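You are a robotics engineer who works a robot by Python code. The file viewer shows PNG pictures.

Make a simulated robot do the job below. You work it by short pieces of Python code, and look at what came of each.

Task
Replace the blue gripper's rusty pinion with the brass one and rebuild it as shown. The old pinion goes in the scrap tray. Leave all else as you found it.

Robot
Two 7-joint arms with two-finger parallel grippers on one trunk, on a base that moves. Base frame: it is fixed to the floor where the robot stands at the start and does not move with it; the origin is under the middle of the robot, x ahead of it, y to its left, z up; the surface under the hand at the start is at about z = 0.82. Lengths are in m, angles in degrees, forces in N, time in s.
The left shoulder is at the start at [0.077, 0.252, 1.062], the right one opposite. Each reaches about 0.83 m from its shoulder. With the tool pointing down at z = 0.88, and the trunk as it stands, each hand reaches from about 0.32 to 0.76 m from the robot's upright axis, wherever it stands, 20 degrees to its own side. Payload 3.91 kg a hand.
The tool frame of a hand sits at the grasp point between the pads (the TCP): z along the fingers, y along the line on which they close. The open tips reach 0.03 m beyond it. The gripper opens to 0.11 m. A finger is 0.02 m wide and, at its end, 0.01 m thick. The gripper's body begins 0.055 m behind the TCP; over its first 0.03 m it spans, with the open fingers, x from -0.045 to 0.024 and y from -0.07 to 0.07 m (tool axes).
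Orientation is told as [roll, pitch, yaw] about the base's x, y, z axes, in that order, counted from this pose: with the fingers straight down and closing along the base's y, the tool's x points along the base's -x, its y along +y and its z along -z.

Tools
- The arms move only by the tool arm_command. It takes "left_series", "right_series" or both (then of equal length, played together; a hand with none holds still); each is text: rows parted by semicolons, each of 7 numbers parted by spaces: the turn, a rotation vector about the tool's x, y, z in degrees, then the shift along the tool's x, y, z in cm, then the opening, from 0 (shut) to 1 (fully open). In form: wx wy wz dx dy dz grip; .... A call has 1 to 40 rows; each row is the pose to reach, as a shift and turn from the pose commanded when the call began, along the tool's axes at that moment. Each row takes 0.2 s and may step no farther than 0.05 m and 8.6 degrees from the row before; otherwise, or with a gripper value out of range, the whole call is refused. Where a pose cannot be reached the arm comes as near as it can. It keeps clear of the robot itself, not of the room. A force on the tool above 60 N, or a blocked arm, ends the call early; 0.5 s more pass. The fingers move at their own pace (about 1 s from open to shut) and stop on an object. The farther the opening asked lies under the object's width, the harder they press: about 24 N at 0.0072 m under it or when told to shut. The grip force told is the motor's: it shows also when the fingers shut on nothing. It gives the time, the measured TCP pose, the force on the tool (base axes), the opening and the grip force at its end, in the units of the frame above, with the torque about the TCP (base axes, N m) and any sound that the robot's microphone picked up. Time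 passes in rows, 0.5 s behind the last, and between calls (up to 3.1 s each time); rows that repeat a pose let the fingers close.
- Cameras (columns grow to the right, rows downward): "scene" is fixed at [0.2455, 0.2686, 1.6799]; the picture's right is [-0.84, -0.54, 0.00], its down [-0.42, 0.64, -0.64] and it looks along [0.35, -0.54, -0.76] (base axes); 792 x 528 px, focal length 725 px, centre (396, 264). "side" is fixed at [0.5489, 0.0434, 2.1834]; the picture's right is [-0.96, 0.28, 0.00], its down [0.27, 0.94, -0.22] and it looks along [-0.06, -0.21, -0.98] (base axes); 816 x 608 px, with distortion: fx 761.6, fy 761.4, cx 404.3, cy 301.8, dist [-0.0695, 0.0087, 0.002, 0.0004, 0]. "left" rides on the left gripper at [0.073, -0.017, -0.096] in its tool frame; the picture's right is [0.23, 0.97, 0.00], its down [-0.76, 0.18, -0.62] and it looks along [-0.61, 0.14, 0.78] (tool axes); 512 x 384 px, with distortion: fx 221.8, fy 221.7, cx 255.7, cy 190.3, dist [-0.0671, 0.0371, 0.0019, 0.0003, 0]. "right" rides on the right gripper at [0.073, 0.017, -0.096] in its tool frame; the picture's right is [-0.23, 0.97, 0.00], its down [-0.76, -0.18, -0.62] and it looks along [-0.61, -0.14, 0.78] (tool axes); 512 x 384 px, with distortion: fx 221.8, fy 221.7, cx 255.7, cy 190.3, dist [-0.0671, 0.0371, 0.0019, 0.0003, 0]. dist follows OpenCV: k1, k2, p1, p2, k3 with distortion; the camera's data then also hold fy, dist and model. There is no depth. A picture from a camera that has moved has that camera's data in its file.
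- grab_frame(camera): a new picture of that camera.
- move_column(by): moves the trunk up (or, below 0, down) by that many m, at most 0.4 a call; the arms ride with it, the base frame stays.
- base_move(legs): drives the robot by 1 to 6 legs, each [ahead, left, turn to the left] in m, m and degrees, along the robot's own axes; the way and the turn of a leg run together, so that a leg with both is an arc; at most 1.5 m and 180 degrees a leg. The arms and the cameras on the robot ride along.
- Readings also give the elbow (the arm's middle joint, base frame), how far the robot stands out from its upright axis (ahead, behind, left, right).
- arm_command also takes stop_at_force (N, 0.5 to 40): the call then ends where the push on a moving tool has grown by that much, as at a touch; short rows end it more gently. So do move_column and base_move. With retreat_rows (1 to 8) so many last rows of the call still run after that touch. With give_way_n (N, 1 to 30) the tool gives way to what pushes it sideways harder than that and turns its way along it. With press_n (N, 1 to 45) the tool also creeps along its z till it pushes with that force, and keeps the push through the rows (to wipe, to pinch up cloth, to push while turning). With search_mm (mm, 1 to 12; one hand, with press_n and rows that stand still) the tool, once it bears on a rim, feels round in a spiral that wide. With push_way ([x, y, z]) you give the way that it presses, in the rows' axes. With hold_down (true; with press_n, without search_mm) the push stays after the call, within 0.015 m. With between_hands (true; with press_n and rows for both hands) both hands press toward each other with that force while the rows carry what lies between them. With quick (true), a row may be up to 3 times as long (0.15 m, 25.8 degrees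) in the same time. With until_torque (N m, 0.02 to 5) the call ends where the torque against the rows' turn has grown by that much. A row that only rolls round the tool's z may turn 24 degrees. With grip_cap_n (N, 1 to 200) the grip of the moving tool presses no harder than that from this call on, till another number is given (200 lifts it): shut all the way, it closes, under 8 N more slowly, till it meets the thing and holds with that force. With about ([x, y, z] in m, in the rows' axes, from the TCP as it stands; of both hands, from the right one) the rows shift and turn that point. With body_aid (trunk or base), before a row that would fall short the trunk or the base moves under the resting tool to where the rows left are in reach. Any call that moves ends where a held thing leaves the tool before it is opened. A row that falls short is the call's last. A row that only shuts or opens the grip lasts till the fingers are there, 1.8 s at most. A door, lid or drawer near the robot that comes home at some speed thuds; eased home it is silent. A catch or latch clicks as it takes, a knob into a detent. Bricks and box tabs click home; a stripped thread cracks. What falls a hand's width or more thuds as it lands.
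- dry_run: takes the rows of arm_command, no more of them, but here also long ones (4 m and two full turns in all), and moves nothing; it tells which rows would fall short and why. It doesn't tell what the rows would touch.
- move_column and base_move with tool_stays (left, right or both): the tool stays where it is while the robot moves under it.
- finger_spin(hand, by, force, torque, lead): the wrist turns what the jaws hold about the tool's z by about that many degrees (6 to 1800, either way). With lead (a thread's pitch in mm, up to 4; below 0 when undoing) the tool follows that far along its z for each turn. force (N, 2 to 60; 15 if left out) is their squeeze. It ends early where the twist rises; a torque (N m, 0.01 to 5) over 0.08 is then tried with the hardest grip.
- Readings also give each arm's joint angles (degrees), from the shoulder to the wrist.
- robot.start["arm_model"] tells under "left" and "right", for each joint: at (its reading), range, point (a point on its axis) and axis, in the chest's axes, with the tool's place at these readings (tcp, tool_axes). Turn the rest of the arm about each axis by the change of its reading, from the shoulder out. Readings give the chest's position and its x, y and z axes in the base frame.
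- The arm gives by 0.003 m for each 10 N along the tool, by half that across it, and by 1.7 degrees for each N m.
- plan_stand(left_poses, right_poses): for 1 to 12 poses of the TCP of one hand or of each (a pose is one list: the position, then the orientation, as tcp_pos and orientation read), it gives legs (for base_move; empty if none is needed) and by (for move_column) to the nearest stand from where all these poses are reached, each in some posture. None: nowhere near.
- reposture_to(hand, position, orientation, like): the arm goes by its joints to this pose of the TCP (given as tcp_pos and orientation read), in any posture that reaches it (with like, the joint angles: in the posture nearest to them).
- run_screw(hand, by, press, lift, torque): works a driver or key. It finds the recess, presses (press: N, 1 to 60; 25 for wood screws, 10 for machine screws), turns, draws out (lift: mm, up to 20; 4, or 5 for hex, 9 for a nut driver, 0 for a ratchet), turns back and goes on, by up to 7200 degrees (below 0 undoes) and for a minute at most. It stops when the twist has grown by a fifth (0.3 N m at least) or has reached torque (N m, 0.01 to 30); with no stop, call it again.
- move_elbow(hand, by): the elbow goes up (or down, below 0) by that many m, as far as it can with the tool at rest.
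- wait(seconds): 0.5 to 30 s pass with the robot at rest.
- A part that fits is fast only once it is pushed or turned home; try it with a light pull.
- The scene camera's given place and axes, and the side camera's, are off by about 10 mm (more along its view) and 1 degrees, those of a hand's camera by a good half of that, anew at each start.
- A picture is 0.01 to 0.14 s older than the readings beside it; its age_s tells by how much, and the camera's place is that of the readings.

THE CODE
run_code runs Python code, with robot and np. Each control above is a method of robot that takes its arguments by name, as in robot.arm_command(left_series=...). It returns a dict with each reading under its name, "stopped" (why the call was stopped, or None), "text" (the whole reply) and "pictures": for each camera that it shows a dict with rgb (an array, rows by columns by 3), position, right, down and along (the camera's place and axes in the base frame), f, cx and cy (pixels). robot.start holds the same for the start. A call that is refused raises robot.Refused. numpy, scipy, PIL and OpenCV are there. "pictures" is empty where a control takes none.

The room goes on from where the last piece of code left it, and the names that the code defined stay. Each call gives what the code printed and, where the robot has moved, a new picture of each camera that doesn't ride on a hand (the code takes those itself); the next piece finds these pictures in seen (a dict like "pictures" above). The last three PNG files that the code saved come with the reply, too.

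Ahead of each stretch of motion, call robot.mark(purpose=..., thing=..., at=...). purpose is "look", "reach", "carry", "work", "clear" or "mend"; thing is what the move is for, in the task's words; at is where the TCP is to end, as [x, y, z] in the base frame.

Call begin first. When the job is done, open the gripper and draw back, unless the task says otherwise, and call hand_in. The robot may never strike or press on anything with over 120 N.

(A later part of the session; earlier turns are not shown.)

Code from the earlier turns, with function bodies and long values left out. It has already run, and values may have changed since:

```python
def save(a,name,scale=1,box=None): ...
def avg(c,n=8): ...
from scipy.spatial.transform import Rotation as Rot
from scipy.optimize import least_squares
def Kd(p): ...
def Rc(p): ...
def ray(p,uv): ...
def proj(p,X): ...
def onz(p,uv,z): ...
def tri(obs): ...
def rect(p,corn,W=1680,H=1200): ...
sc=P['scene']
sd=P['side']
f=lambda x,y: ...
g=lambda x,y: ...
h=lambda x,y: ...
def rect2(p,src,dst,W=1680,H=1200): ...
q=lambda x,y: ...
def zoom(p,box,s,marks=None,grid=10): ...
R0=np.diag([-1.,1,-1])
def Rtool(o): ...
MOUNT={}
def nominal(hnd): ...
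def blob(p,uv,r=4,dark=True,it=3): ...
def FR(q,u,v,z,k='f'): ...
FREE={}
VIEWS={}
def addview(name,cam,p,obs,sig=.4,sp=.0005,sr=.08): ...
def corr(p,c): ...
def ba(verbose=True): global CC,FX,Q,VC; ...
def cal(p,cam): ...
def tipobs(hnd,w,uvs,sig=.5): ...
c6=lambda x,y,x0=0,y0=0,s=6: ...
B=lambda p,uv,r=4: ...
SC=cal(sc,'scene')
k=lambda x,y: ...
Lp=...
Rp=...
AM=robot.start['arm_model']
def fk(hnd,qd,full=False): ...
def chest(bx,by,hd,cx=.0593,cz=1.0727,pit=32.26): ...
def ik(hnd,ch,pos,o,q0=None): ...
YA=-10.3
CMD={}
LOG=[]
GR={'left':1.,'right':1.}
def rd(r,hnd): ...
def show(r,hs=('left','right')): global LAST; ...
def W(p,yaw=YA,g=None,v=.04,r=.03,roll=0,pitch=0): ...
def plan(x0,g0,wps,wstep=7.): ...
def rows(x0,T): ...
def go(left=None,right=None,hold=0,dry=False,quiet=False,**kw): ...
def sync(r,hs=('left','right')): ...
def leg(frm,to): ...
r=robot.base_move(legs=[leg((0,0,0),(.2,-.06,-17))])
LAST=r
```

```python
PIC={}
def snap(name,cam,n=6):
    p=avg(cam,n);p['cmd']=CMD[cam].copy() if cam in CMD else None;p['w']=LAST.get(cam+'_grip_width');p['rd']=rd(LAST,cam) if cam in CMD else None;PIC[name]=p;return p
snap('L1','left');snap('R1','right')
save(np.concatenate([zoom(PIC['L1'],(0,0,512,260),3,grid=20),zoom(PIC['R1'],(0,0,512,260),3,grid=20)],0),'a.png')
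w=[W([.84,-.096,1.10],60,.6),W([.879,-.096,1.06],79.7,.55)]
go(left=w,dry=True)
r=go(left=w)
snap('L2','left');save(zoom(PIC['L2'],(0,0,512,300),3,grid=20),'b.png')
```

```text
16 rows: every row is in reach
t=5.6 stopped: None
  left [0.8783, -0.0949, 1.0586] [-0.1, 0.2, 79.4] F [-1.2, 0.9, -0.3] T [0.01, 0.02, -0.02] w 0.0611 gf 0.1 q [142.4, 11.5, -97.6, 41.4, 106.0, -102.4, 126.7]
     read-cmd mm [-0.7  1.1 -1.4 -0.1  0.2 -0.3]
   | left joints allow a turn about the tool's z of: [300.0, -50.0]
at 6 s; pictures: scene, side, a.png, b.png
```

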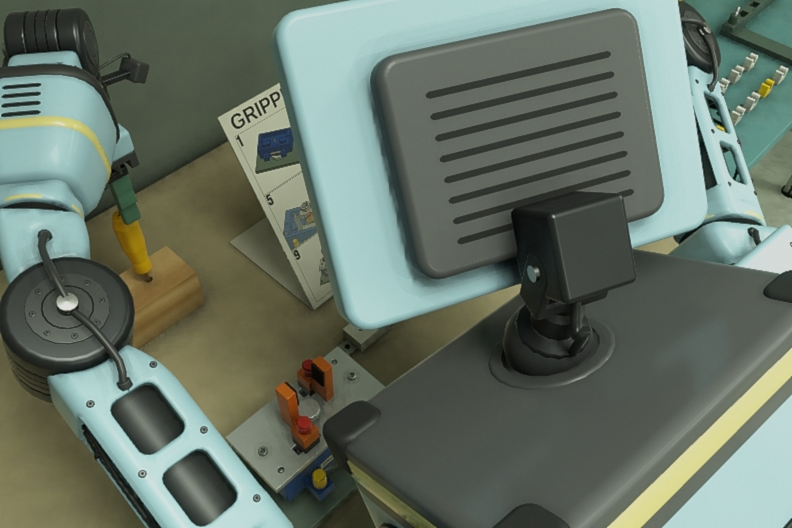

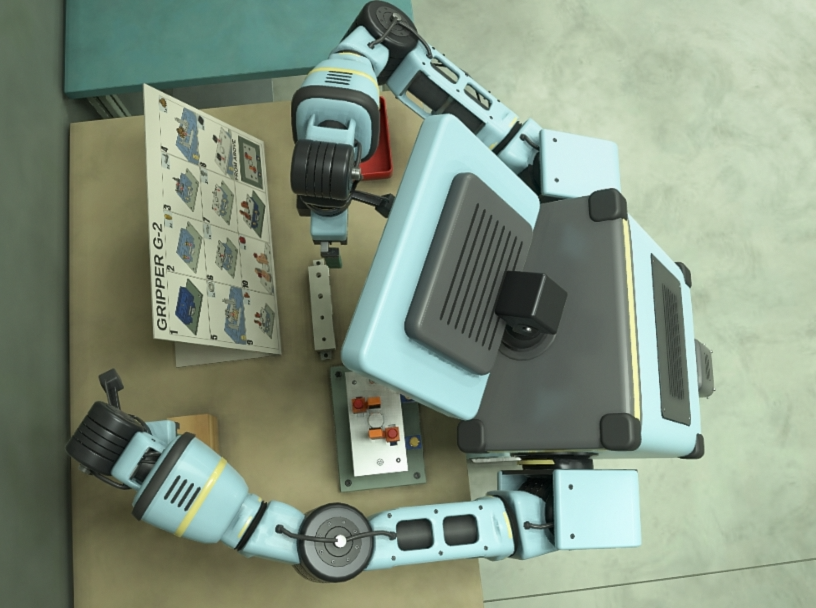

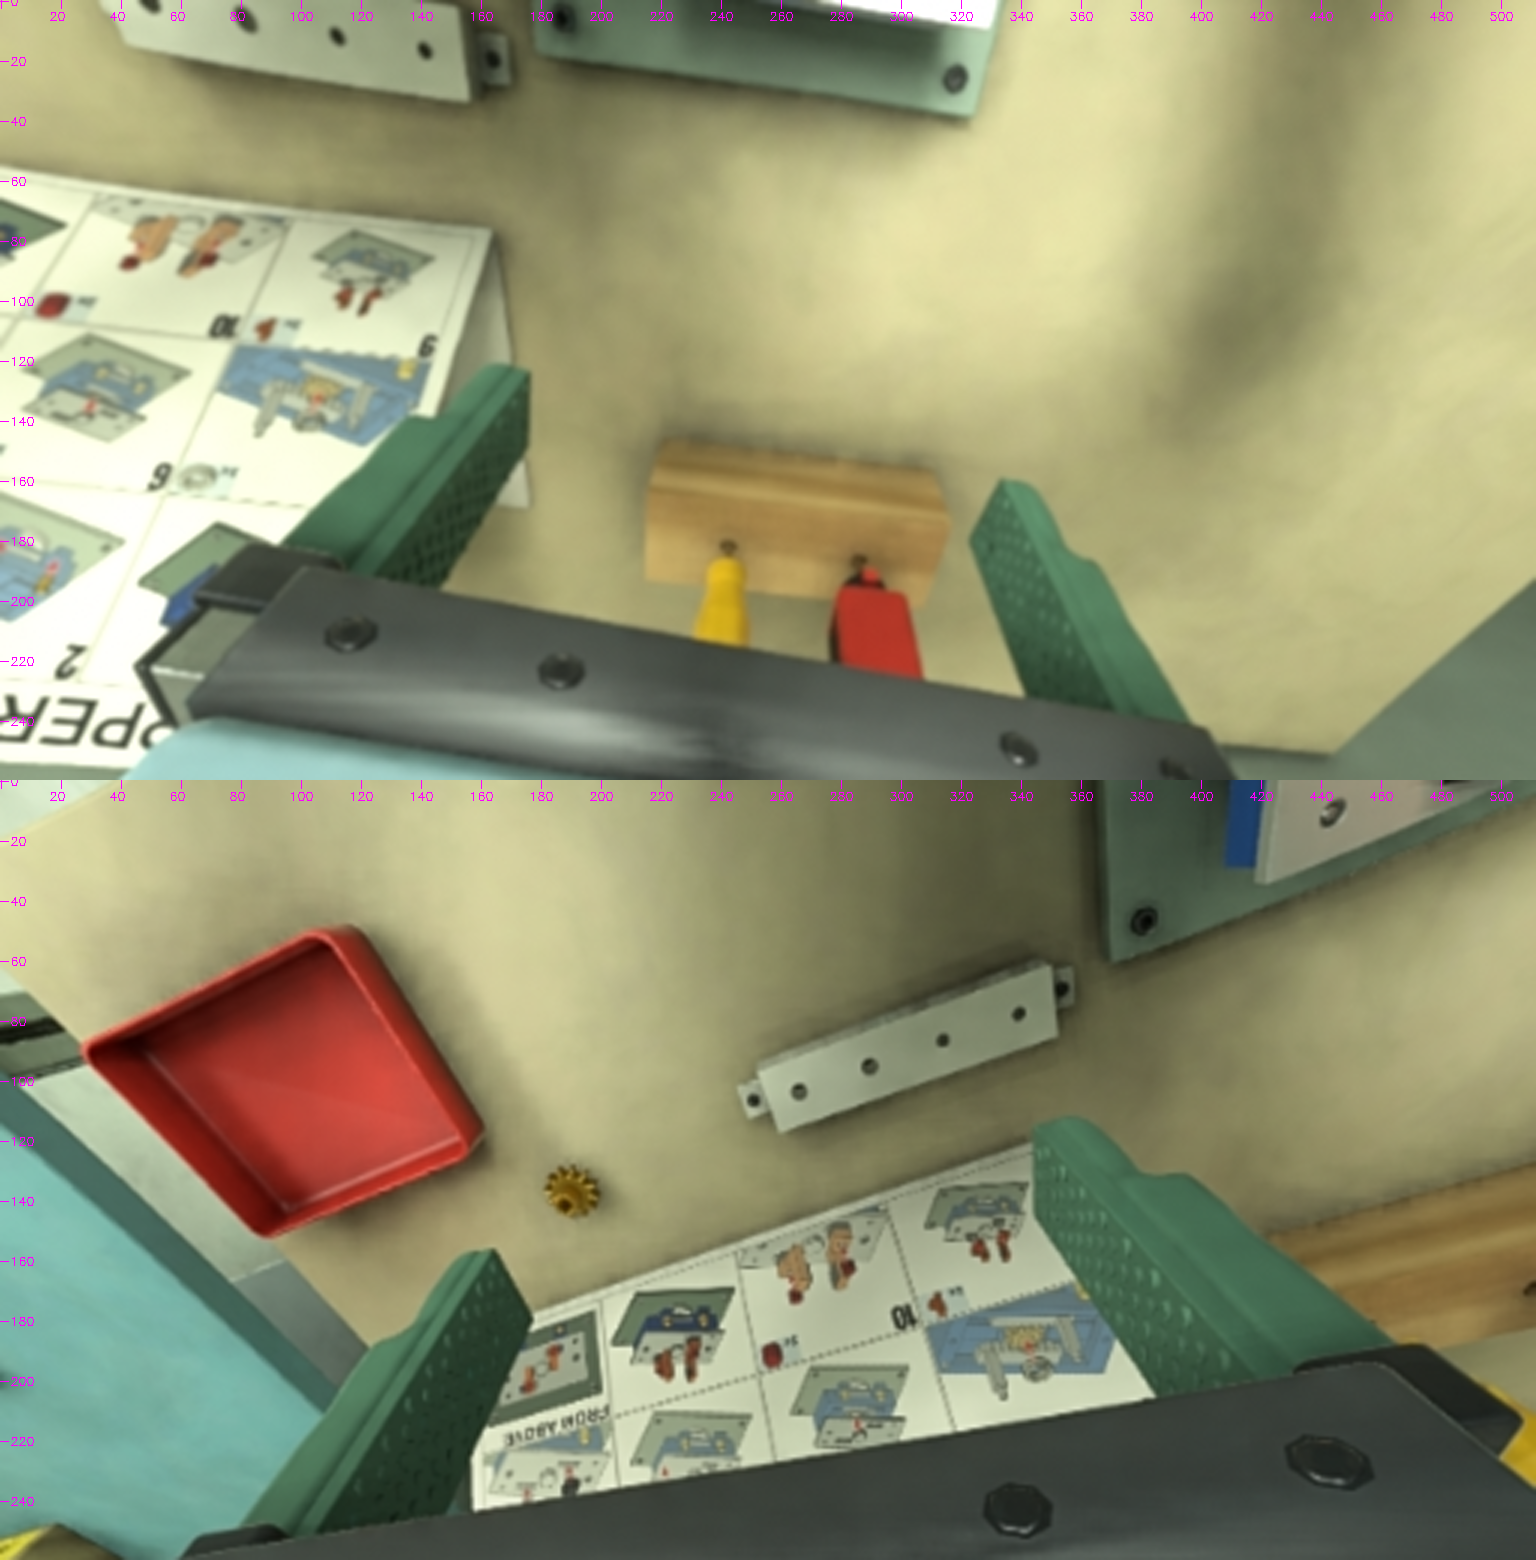

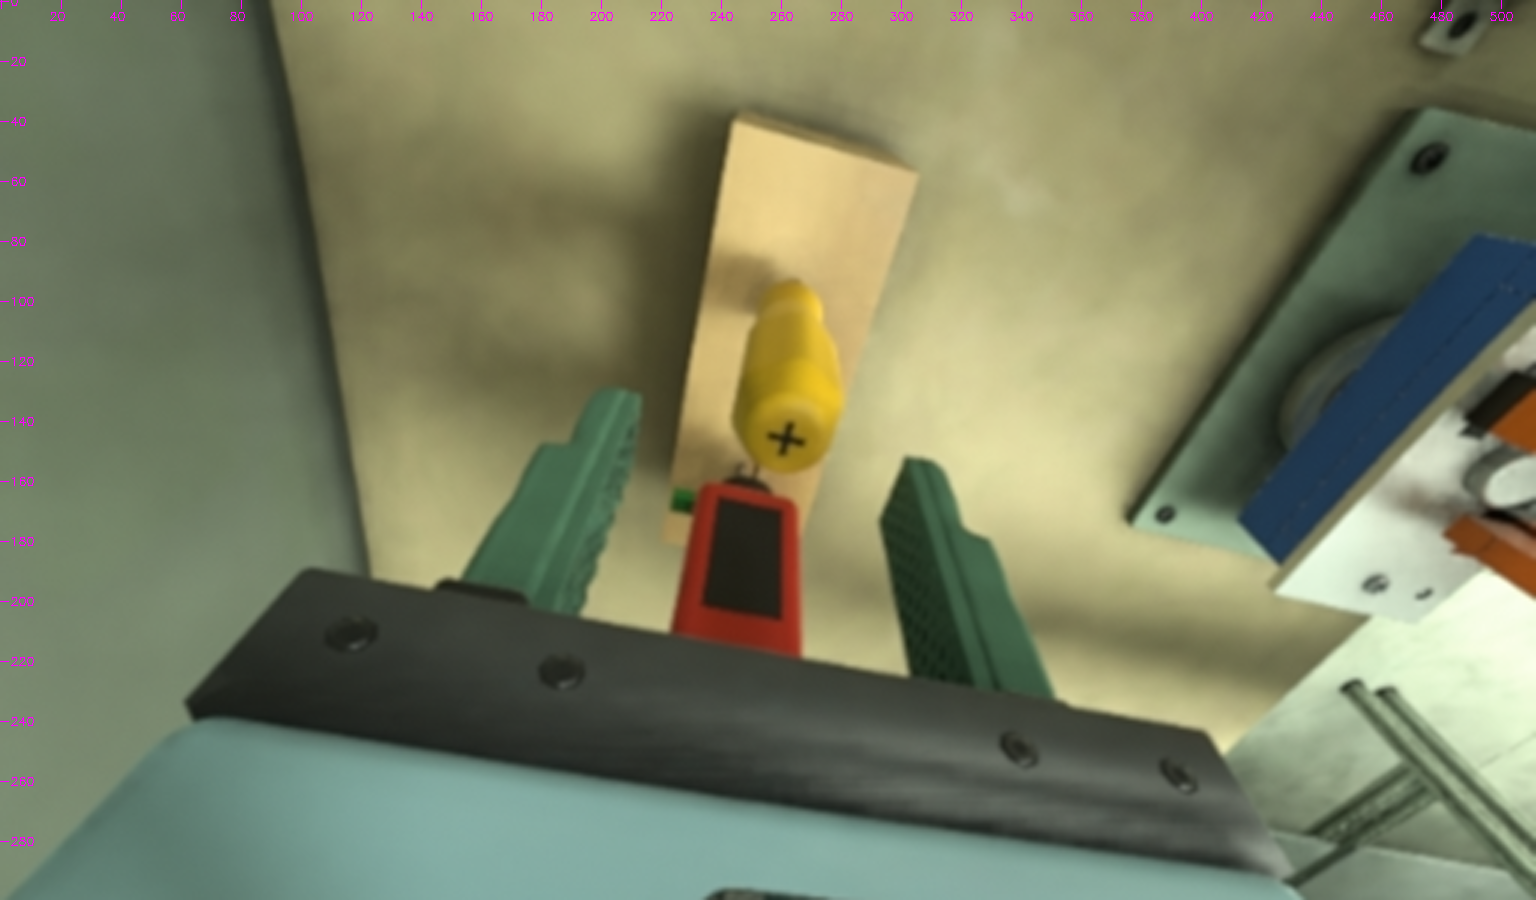

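```python
k3=lambda x,y:c6(x,y,0,0,3)
p=PIC['L1']
addview('L1','left',p,dict(h0=B(p,k3(425,50)),h1=B(p,k3(338,36)),earL=k3(493,60),boltFL=B(p,k3(955,78),6),boltFR=k3(563,18)+(.8,),barFL=k3(470,101)+(.6,),shBL=k3(491,231)+(.8,),yhole=k3(729,547)+(.6,),blkA=k3(647,581)+(.8,)))
p=PIC['R1'];k4=lambda x,y:k3(x,y-780)
addview('R1','right',p,dict(h0=B(p,k4(1018,1013)),h1=B(p,k4(943,1040)),h2=B(p,k4(870,1066)),h3=B(p,k4(799,1091)),earL=k4(1062,988),earR=k4(753,1100),boltFR=k4(1145,920)+(.6,),coverFR=k4(1268,881)+(.8,),pinR=k4(1332,812)+(.8,),barFL=k4(1058,1036),barFR=k4(781,1132),barNR=k4(757,1072),barNL=k4(1050,967)))
p=PIC['L2']
addview('L2','left',p,dict(yel=B(p,k3(787,438),8),boltFR=B(p,k3(1429,158),8)+(.7,),boltFL=B(p,k3(1165,514))+(.6,),coverFL=k3(1277,594)+(.7,),screwL=k3(1376,582)+(.7,),pinL=k3(1424,594)+(.6,),earL=k3(1463,24)+(.8,),blkA=k3(735,121)+(.7,),blkB=k3(663,541)+(.8,)))
tipobs('left',.061,[k3(641,393),None,k3(907,456),k3(880,521)])
VIEWS['sd']['obs'].update(blkA=(np.array(c6(700-480,289,130,370)),.4),blkB=(np.array(c6(735-480,980,130,370)),.4))
VIEWS['sc']['obs'].update(blkA=(np.array(k(878,304)),.5),blkB=(np.array(k(133,769)),.5),yhole=(np.array(k(771,506)),.5))
FREE.update(blkA=(.9,-.155,.886),blkB=(.935,.033,.886),yhole=(.878,-.097,.886))
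ba()
def intool(hnd,uv,z):
    return onz(corr(MOUNT[hnd],CC[hnd]),uv,z)
def truepose(name):
    v=VIEWS[name];p=corr(v['p'],VC[name]);m=MOUNT[v['cam']]
    Rt=Rc(p)@Rc(m).T;t=p['position']-Rt@m['position']
    return np.r_[t,Rot.from_matrix(Rt@R0.T).as_euler('xyz',degrees=True)]
tp=truepose('L2');print(tp,CMD['left'],Rtool(tp[3:]).T@(FX['yel']-tp[:3]))
```

```text
L0 rms 0.50 {'coverNL': (-1.5, 1.1), 'capR': (-0.8, -1.3)} [-0.15 -0.28 -0.19  0.03 -0.01  0.02]
R0 rms 0.30 {'barNR': (-1.1, 0.2)} [ 0.38  0.17 -0.23 -0.03  0.04  0.  ]
sd rms 0.20 {'barNR': (-0.6, -0.4)} 
sc rms 0.25 {'boss': (-0.7, 0.1), 'barFL': (-0.2, -0.8)} 
L1 rms 0.18 {} [ 0.19  0.21  0.01 -0.03  0.03  0.02]
R1 rms 0.33 {'barNL': (0.0, -1.1)} [ 0.05 -0.19  0.13  0.02  0.01 -0.03]
L2 rms 0.48 {} [-0.05 -0.44 -0.13  0.06 -0.02 -0.04]
tool left [[0.4, -0.3], [-0.3, 0.9], [0.1, 0.1], [0.1, -0.0], [-0.3, -0.4], [0.2, -0.2], [0.1, 0.3], [0.4, 0.1], [0.7, 0.6], [-0.7, -0.3], [-0.7, -0.2]]
tool right [[-0.2, -0.3], [-0.2, -0.3], [0.3, 0.3], [-0.1, 0.2], [0.1, 0.3], [0.1, 0.2], [0.2, 0.3], [-0.5, -0.5]]
fx=0.5568(0.5) fy=-0.0487(0.5) fa=-10.1331(0.1) zb=0.8295(1.0) bu=0.0599(0.2) bv=0.0948(0.2) bo=0.0003(0.3) zc=0.9083(0.9) cu=0.0438(0.2) cv=0.0857(0.2) sv=0.0675(0.3) zs=0.0025(0.7) pu=0.0301(0.3) pv=0.0675(0.3) zp=0.0005(0.6) zboss=0.0111(0.9) ku=0.0250(0.2) kv=0.0258(0.2) zk=0.0458(0.8) yu=-0.0598(0.3) yv=0.0399(0.3) zy=0.8991(1.2) hx=0.5971(0.6) hy=-0.2797(0.6) ha=-10.1664(0.1) hs=0.0400(0.1) hz=0.8352(1.0) he=0.0872(0.3) hze=0.8212(1.1) hu=0.0180(0.2) hv=0.0780(0.2) tw=0.0094(0.1) tz=0.0301(0.4) gx=0.0225(0.6) gz=-0.0625(0.6) ga=0.0247(0.3) gb=0.0452(0.5) gy=-0.0002(0.2)
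scene [ 2.91 -2.11 33.    0.48  0.33 -1.16] [1.92 2.58 1.74 0.16 0.12 0.13]
side [ 3.31 10.18 -0.79  0.63  0.47 -0.15] [3.8  2.89 2.   0.12 0.17 0.1 ]
left [ 1.47  5.95 -9.8  -0.   -0.37 -0.98] [0.31 0.43 0.49 0.12 0.09 0.09]
right [ 1.44  5.06  9.84 -0.05  0.11  0.47] [0.41 0.42 0.45 0.14 0.14 0.09]
red [ 0.8874 -0.0112  1.0442] [1.  0.8 1.6]
yel [ 0.8742 -0.0927  1.0143] [0.6 0.7 1.1]
shTL [ 0.8388 -0.2423  1.0827] [2.  1.9 2.9]
shBL [ 0.6903 -0.2195  0.8184] [1.5 2.1 4.6]
blkA [ 0.8966 -0.1524  0.888 ] [0.9 0.7 1.8]
blkB [0.9288 0.0344 0.889 ] [1.  0.8 1.8]
yhole [ 0.8709 -0.0942  0.8888] [3.7 1.8 4.9]
[ 0.8787 -0.0939  1.0593 -0.1715  0.2564 79.5522] [ 0.879 -0.096  1.06   0.     0.    79.7  ] [-0.0006  0.0048  0.045 ]
at 6 s; pictures: none, as the robot has not moved
```

```python
YA=-10.15
off=CMD['left'][:3]-tp[:3];print(off)
gp=np.r_[FX['yel'][:2],.972]+off
r=go(left=[W(np.r_[gp[:2],1.035],79.85,.5,v=.03,r=.01),W(gp,79.85,.42,v=.025)],stop_at_force=15)
snap('L3','left');save(zoom(PIC['L3'],(100,0,420,300),3,grid=20),'b.png')
if not r['stopped']:
    r=go(left=[W(gp,79.85,0)],hold=3)
    snap('L4','left');save(zoom(PIC['L4'],(100,0,420,300),3,grid=20),'c.png')
DRV_GRASP=CMD['left'].copy();DRV_RD=rd(r,'left')
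```

```text
[ 0.0003 -0.0021  0.0007]
t=9.6 stopped: None
  left [0.8738, -0.0934, 0.9736] [-0.1, 0.2, 80.1] F [-0.7, 0.6, 1.0] T [-0.01, -0.02, 0.02] w 0.0464 gf 0.0 q [137.8, 16.9, -102.4, 54.5, 106.5, -92.3, 133.2]
     read-cmd mm [-0.7  1.4  0.9 -0.1  0.2  0.2]
   | left joints allow a turn about the tool's z of: [300.0, -40.0]
t=11.4 stopped: None
  left [0.8745, -0.0949, 0.973] [0.4, 0.1, 79.9] F [-0.7, -0.6, -0.3] T [-0.04, 0.08, 0.02] w 0.0273 gf 23.1 q [137.8, 16.9, -102.3, 54.3, 106.7, -92.5, 133.1]
     read-cmd mm [-0.  -0.1  0.3  0.4  0.1  0.1]
   | left_mean force: [-0.71, -0.15, -0.09]
   | right_mean force: [-0.09, 0.09, 0.05]
   | left joints allow a turn about the tool's z of: [300.0, -40.0]
at 11 s; pictures: scene, side, b.png, c.png
```

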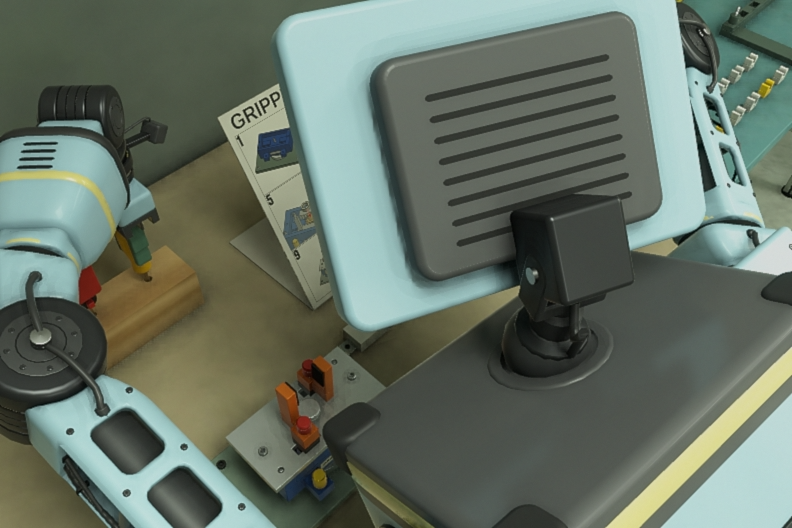

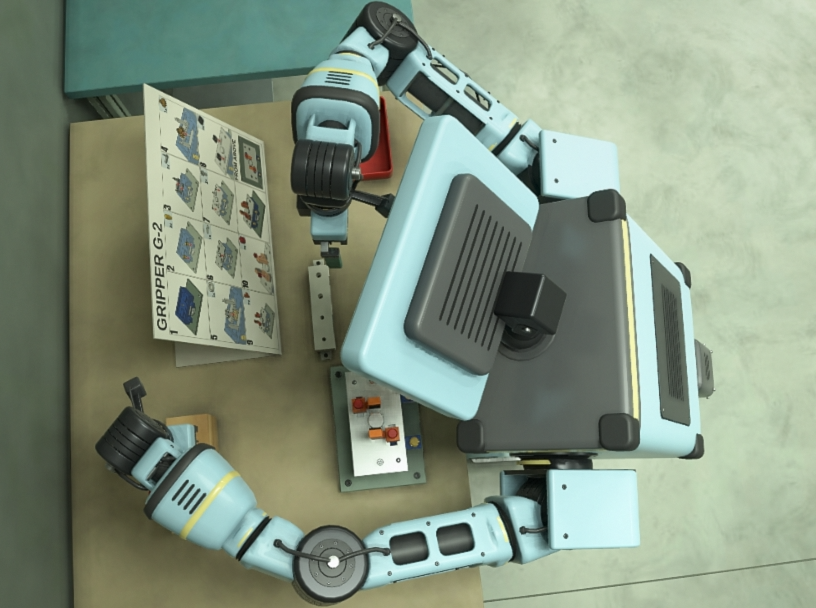

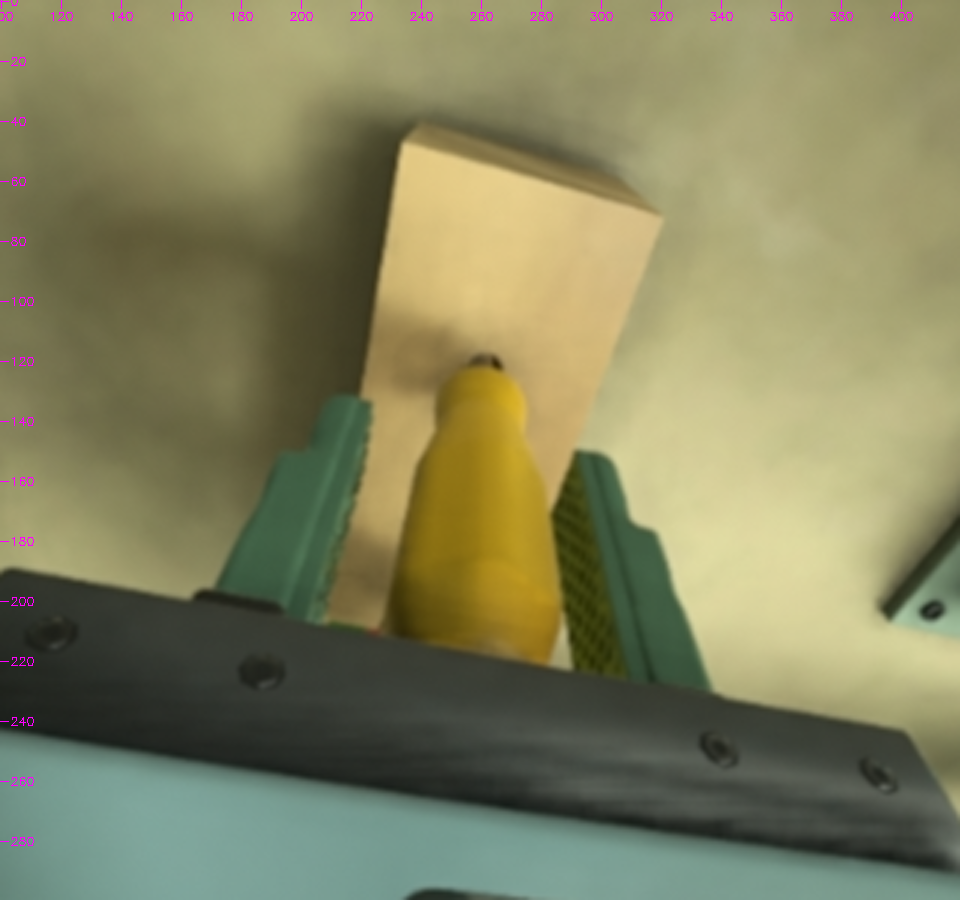

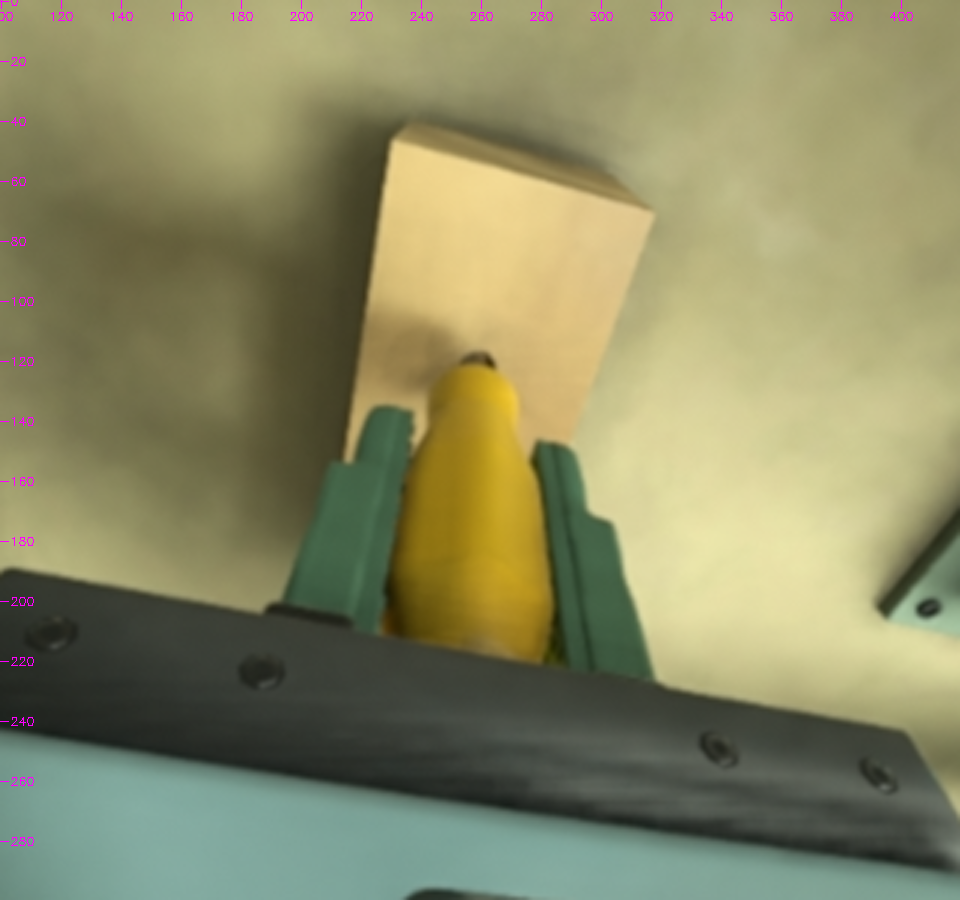

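```python
FETCH=(.198,-.0595,-16.8);WORK=(.08,-.03,-10.)
def xfer(p,a,b):
    d=Rot.from_euler('z',b[2]-a[2],degrees=True).apply([p[0]-a[0],p[1]-a[1],0]);return np.array([b[0]+d[0],b[1]+d[1],p[2]])
park=xfer([.56,.27,1.07],WORK,FETCH);print(park)
g0=CMD['left'][:3].copy()
robot.mark(purpose='carry',thing='yellow screwdriver',at=[.56,.27,1.07])
w=[W(g0+[0,0,.098],79.85,v=.022,r=.015),W(g0+[-.12,.022,.1],70,r=.06),W(park,-17)]
go(left=w,dry=True)
r=go(left=w)
if not r['stopped']:
    r=robot.base_move(legs=[leg(FETCH,WORK)]);sync(r);show(r);print(r['robot x, y, heading'],r['chest position'])
snap('L5','left');snap('R2','right')
save(np.concatenate([zoom(PIC['L5'],(0,0,512,260),3,grid=20),zoom(PIC['R2'],(0,0,512,260),3,grid=20)],0),'a.png')
```

```text
[0.7101 0.1816 1.07  ]
21 rows: every row is in reach
t=16.0 stopped: None
  left [0.7093, 0.1821, 1.0701] [0.2, 0.2, -16.8] F [0.0, 0.3, -1.5] T [0.01, -0.02, 0.01] w 0.0273 gf 23.8 q [147.7, 69.9, -85.2, 110.4, 109.6, -113.7, 45.0]
     read-cmd mm [-0.8  0.5  0.1  0.2  0.2  0.2]
   | left joints allow a turn about the tool's z of: [210.0, -130.0]
t=17.6 stopped: None
  left [0.5597, 0.2705, 1.0713] [-0.2, 0.0, -10.1] F [0.1, -0.1, -0.9] T [-0.03, -0.02, 0.0] w 0.0273 gf 24.0 q [147.7, 70.0, -85.1, 110.4, 109.7, -113.5, 45.0]
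     read-cmd mm [0. 0. 0. 0. 0. 0.]
  right [0.4451, -0.2598, 1.1181] [0.0, 0.1, -10.0] F [0.0, -0.6, 0.4] T [0.0, -0.04, 0.02] w 0.1099 gf 0.1 q [140.8, 37.2, -67.1, 110.6, -61.6, 115.0, -97.1]
     read-cmd mm [0. 0. 0. 0. 0. 0.]
[0.0787, -0.0296, -9.9] [0.1382, -0.0385, 1.0745]
at 18 s; pictures: scene, side, a.png
```

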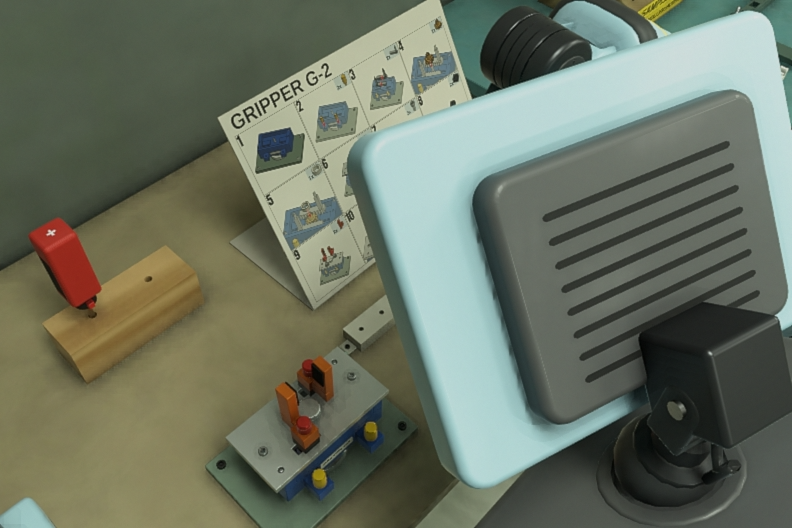

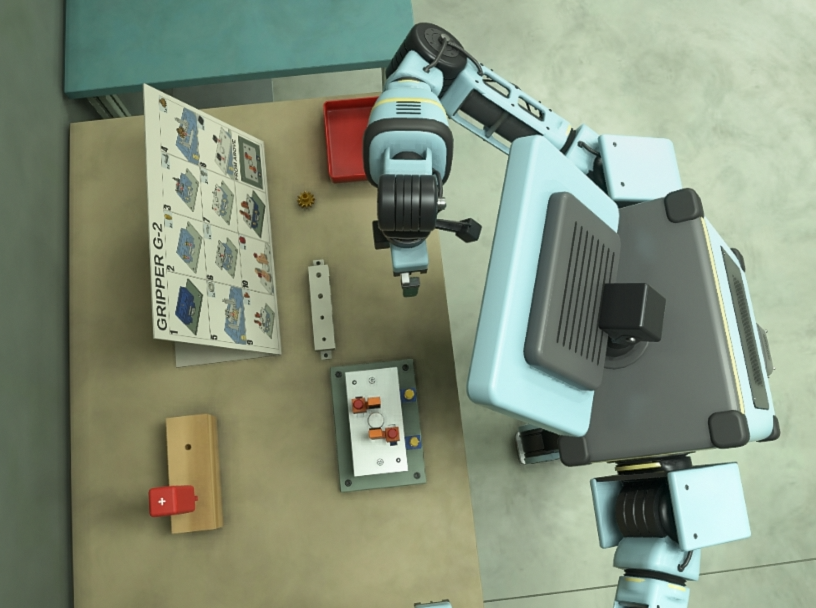

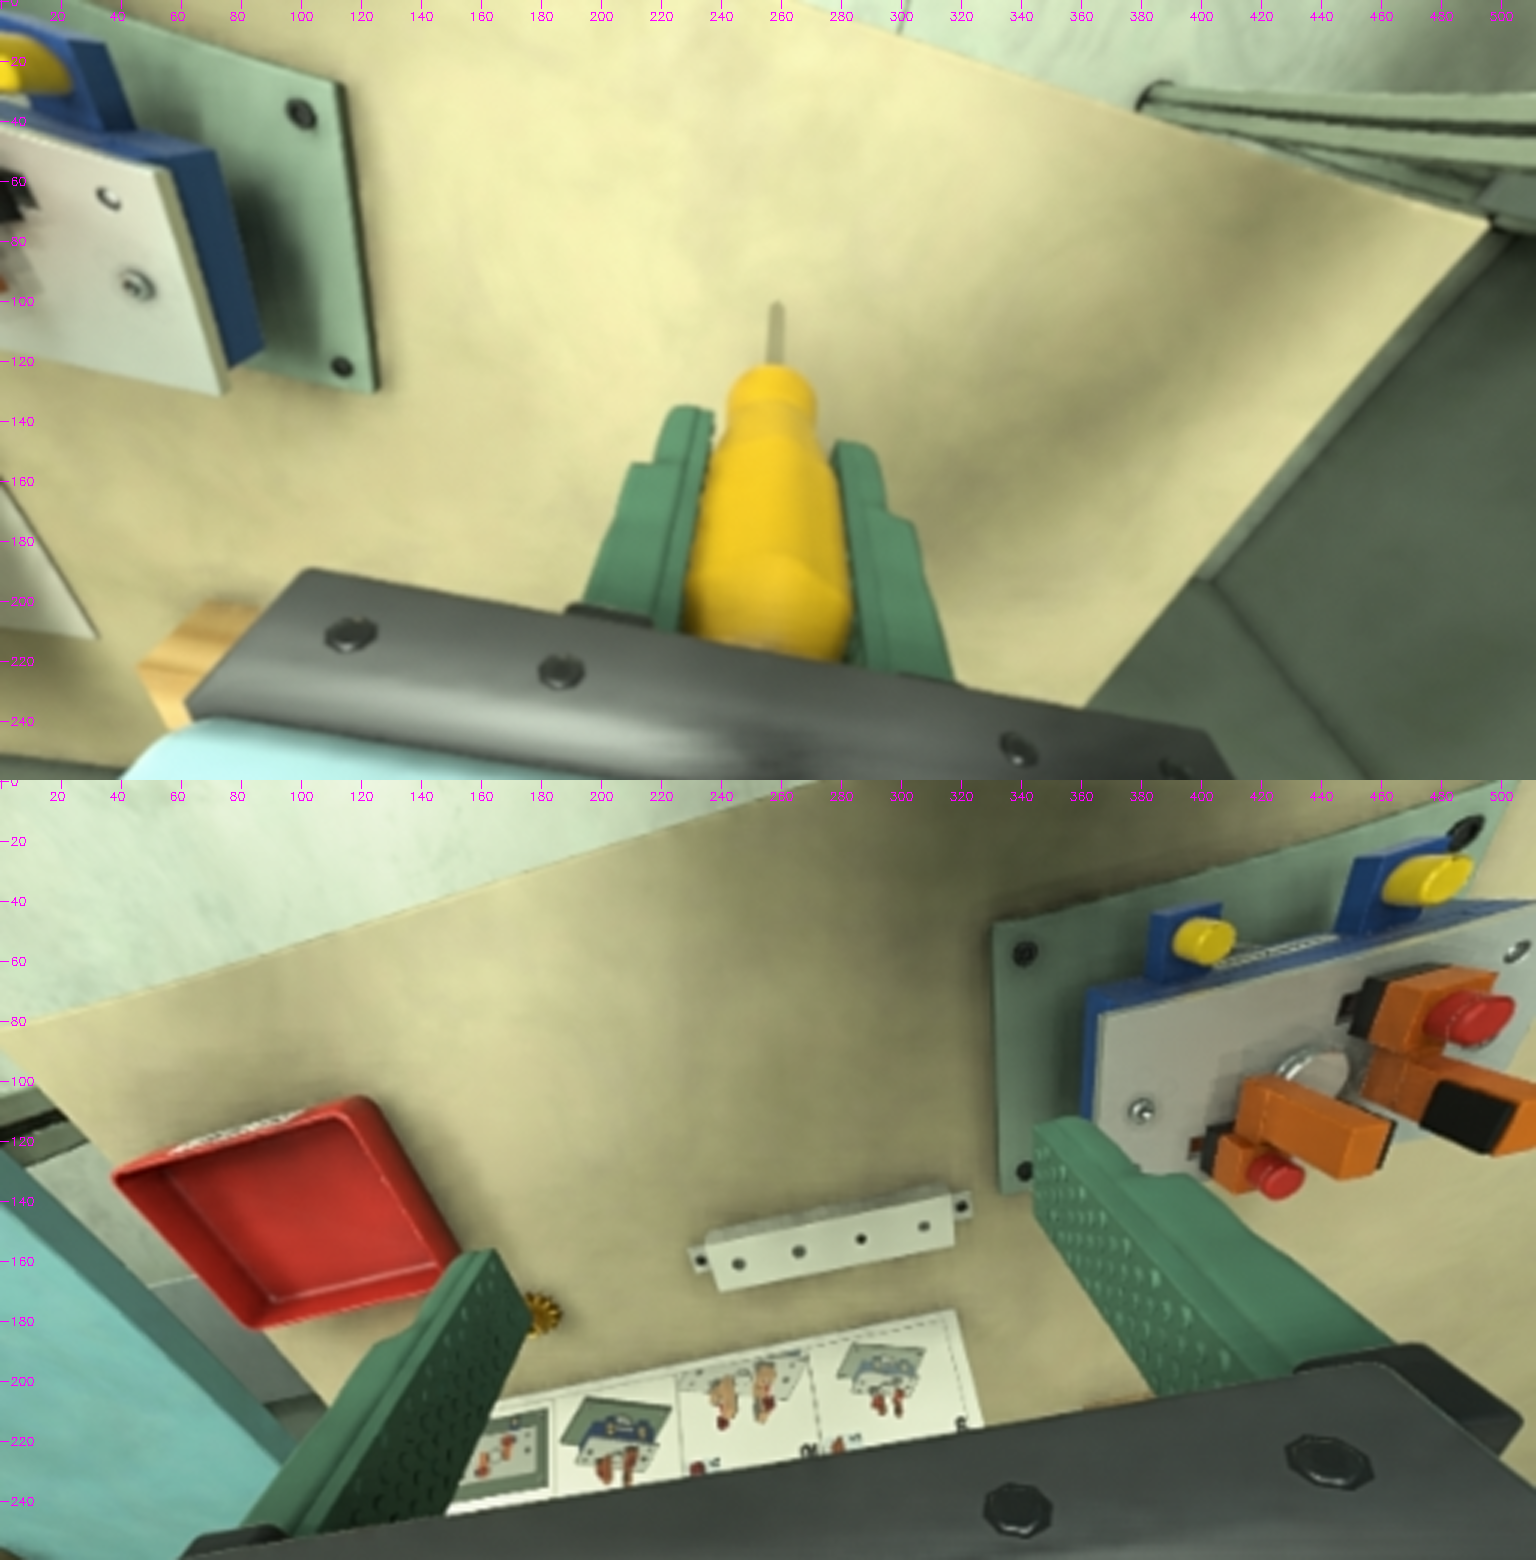

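```python
p=PIC['L5']
addview('L5','left',p,dict(boltNL=B(p,k3(301,113),7),boltFL=B(p,k3(342,367),5),coverNL=k3(155,167)+(.8,),coverFL=k3(221,395)+(.7,),screwL=k3(136,285)+(.8,),pinL=k3(109,197)+(.7,),shBL=(0,0)))
del VIEWS['L5']['obs']['shBL']
p=PIC['R2']
addview('R2','right',p,dict(h0=B(p,k4(923,1226)),h1=B(p,k4(861,1239)),h2=B(p,k4(799,1251)),h3=B(p,k4(739,1264)),earL=k4(961,1206),earR=k4(701,1260),boltNR=B(p,k4(1024,953),6)+(.6,),boltNL=k4(1465,832)+(.8,),coverNR=k4(1102,1016)+(.8,),screwR=k4(1141,1111)+(.7,),pinL=k4(1517,950)+(.8,),barFL=k4(954,1245),barFR=k4(720,1291),capR=k4(1281,1179)+(.7,),shBL=k4(955,1311)+(.7,)))
s2=avg('scene',8);d2=avg('side',8)
VIEWS['sc']['obs'].update(screwL=(np.array((262.6,451.2)),.6),boltFL=(blob(s2,(221,464.5),6),.4),pinL=(blob(s2,(281.5,470),4),.5))
ba()
print('block hole then/now',VIEWS['sc']['obs']['yhole'][0],blob(s2,(149,279),5),blob(d2,(188,447),4))
save(np.concatenate([zoom(sd,(150,400,240,545),6),zoom(d2,(150,400,240,545),6)],1),'a.png')
for n in ['L5','R2']:
    print(n,truepose(n),PIC[n]['cmd'])
def F(u,v,z): return FR(Q,u,v,z)
YA=Q['fa']
robot.mark(purpose='reach',thing='red cap',at=F(.025,-.026,.972).tolist())
w=[W(F(.0,-.06,1.07),YA,.5,r=.04),W(F(.026,-.026,1.025),YA,.36)]
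go(right=w,dry=True)
r=go(right=w)
snap('R3','right');save(zoom(PIC['R3'],(100,0,480,260),4,grid=20),'b.png')
```

```text
L0 rms 0.53 {'coverNL': (-1.5, 1.1), 'capR': (-0.5, -1.5)} [-0.22 -0.   -0.08 -0.02 -0.03 -0.01]
R0 rms 0.27 {'barNR': (-1.1, 0.2)} [ 0.34  0.18 -0.27 -0.03  0.05  0.01]
sd rms 0.21 {'barNR': (-0.6, -0.3)} 
sc rms 0.30 {'boss': (-0.9, 0.1), 'barFL': (-0.2, -0.8)} 
L1 rms 0.21 {} [ 0.01  0.48  0.09 -0.08  0.01 -0.01]
R1 rms 0.33 {'barNL': (0.1, -1.1)} [ 0.07 -0.2   0.08  0.02  0.01 -0.03]
L2 rms 0.51 {'coverFL': (-1.3, -0.9)} [-0.03 -0.67 -0.33  0.09  0.   -0.03]
L5 rms 0.38 {} [ 0.15 -0.69 -0.24  0.13  0.01  0.06]
R2 rms 0.43 {'boltNL': (-1.5, 0.5)} [ 0.39 -0.02  0.08 -0.03  0.   -0.  ]
tool left [[0.4, -0.1], [-0.3, 1.1], [0.1, 0.1], [0.1, 0.0], [-0.3, -0.5], [0.2, -0.4], [0.2, 0.2], [0.6, -0.1], [0.7, 0.7], [-0.7, -0.3], [-0.7, -0.2]]
tool right [[-0.3, -0.4], [-0.2, -0.4], [0.2, 0.2], [-0.2, 0.1], [0.3, 0.2], [0.0, 0.2], [0.0, 0.5], [-0.4, -0.2]]
fx=0.5571(0.5) fy=-0.0491(0.4) fa=-10.1876(0.1) zb=0.8300(0.9) bu=0.0599(0.2) bv=0.0949(0.2) bo=0.0003(0.3) zc=0.9084(0.8) cu=0.0438(0.2) cv=0.0858(0.2) sv=0.0677(0.2) zs=0.0025(0.6) pu=0.0300(0.2) pv=0.0676(0.2) zp=0.0007(0.5) zboss=0.0111(0.8) ku=0.0250(0.2) kv=0.0258(0.2) zk=0.0453(0.7) yu=-0.0598(0.3) yv=0.0400(0.3) zy=0.8994(1.1) hx=0.5971(0.6) hy=-0.2801(0.6) ha=-10.2211(0.1) hs=0.0400(0.1) hz=0.8359(0.9) he=0.0871(0.3) hze=0.8215(1.0) hu=0.0180(0.2) hv=0.0779(0.2) tw=0.0094(0.1) tz=0.0301(0.4) gx=0.0224(0.5) gz=-0.0624(0.6) ga=0.0249(0.3) gb=0.0454(0.5) gy=-0.0001(0.2)
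scene [ 2.68  0.34 34.29  0.66  0.36 -1.16] [1.8  2.27 1.45 0.14 0.11 0.11]
side [ 3.36 11.01 -0.5   0.68  0.46 -0.08] [3.62 2.78 1.76 0.12 0.16 0.09]
left [ 1.65  6.06 -9.92  0.05 -0.43 -0.94] [0.3  0.42 0.49 0.12 0.08 0.08]
right [ 1.77  4.89  9.79 -0.14  0.    0.48] [0.36 0.4  0.45 0.13 0.12 0.08]
red [ 0.8878 -0.0121  1.0434] [1.  0.8 1.5]
yel [ 0.8741 -0.0933  1.0143] [0.6 0.6 1. ]
shTL [ 0.8388 -0.2428  1.0826] [2.  1.9 2.9]
shBL [ 0.6895 -0.2184  0.8232] [1.2 1.2 2.6]
blkA [ 0.8965 -0.1532  0.8884] [0.8 0.7 1.7]
blkB [0.929  0.0334 0.8888] [1.  0.8 1.7]
yhole [ 0.8705 -0.0949  0.8895] [3.6 1.8 4.8]
block hole then/now [148.0833 278.9167] [148.6159 278.7504] [187.9515 446.5671]
L5 [  0.561    0.2701   1.0707  -0.1526   0.0971 -10.1007] [  0.5597   0.2705   1.0713  -0.2      0.     -10.1   ]
R2 [ 0.4457 -0.261   1.1178  0.0585 -0.0394 -9.9722] [  0.4451  -0.2598   1.1181   0.       0.1    -10.    ]
8 rows: every row is in reach
t=19.6 stopped: None
  right [0.5803, -0.0794, 1.0258] [0.1, 0.0, -10.1] F [0.0, 0.7, 0.1] T [-0.03, 0.0, -0.02] w 0.0397 gf 0.1 q [139.5, 4.5, -86.6, 78.1, -74.0, 97.8, -104.8]
     read-cmd mm [ 2.2 -0.1  0.8  0.1  0.   0.1]
   | right joints allow a turn about the tool's z of: [290.0, -70.0]
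at 20 s; pictures: scene, side, a.png, b.png
```

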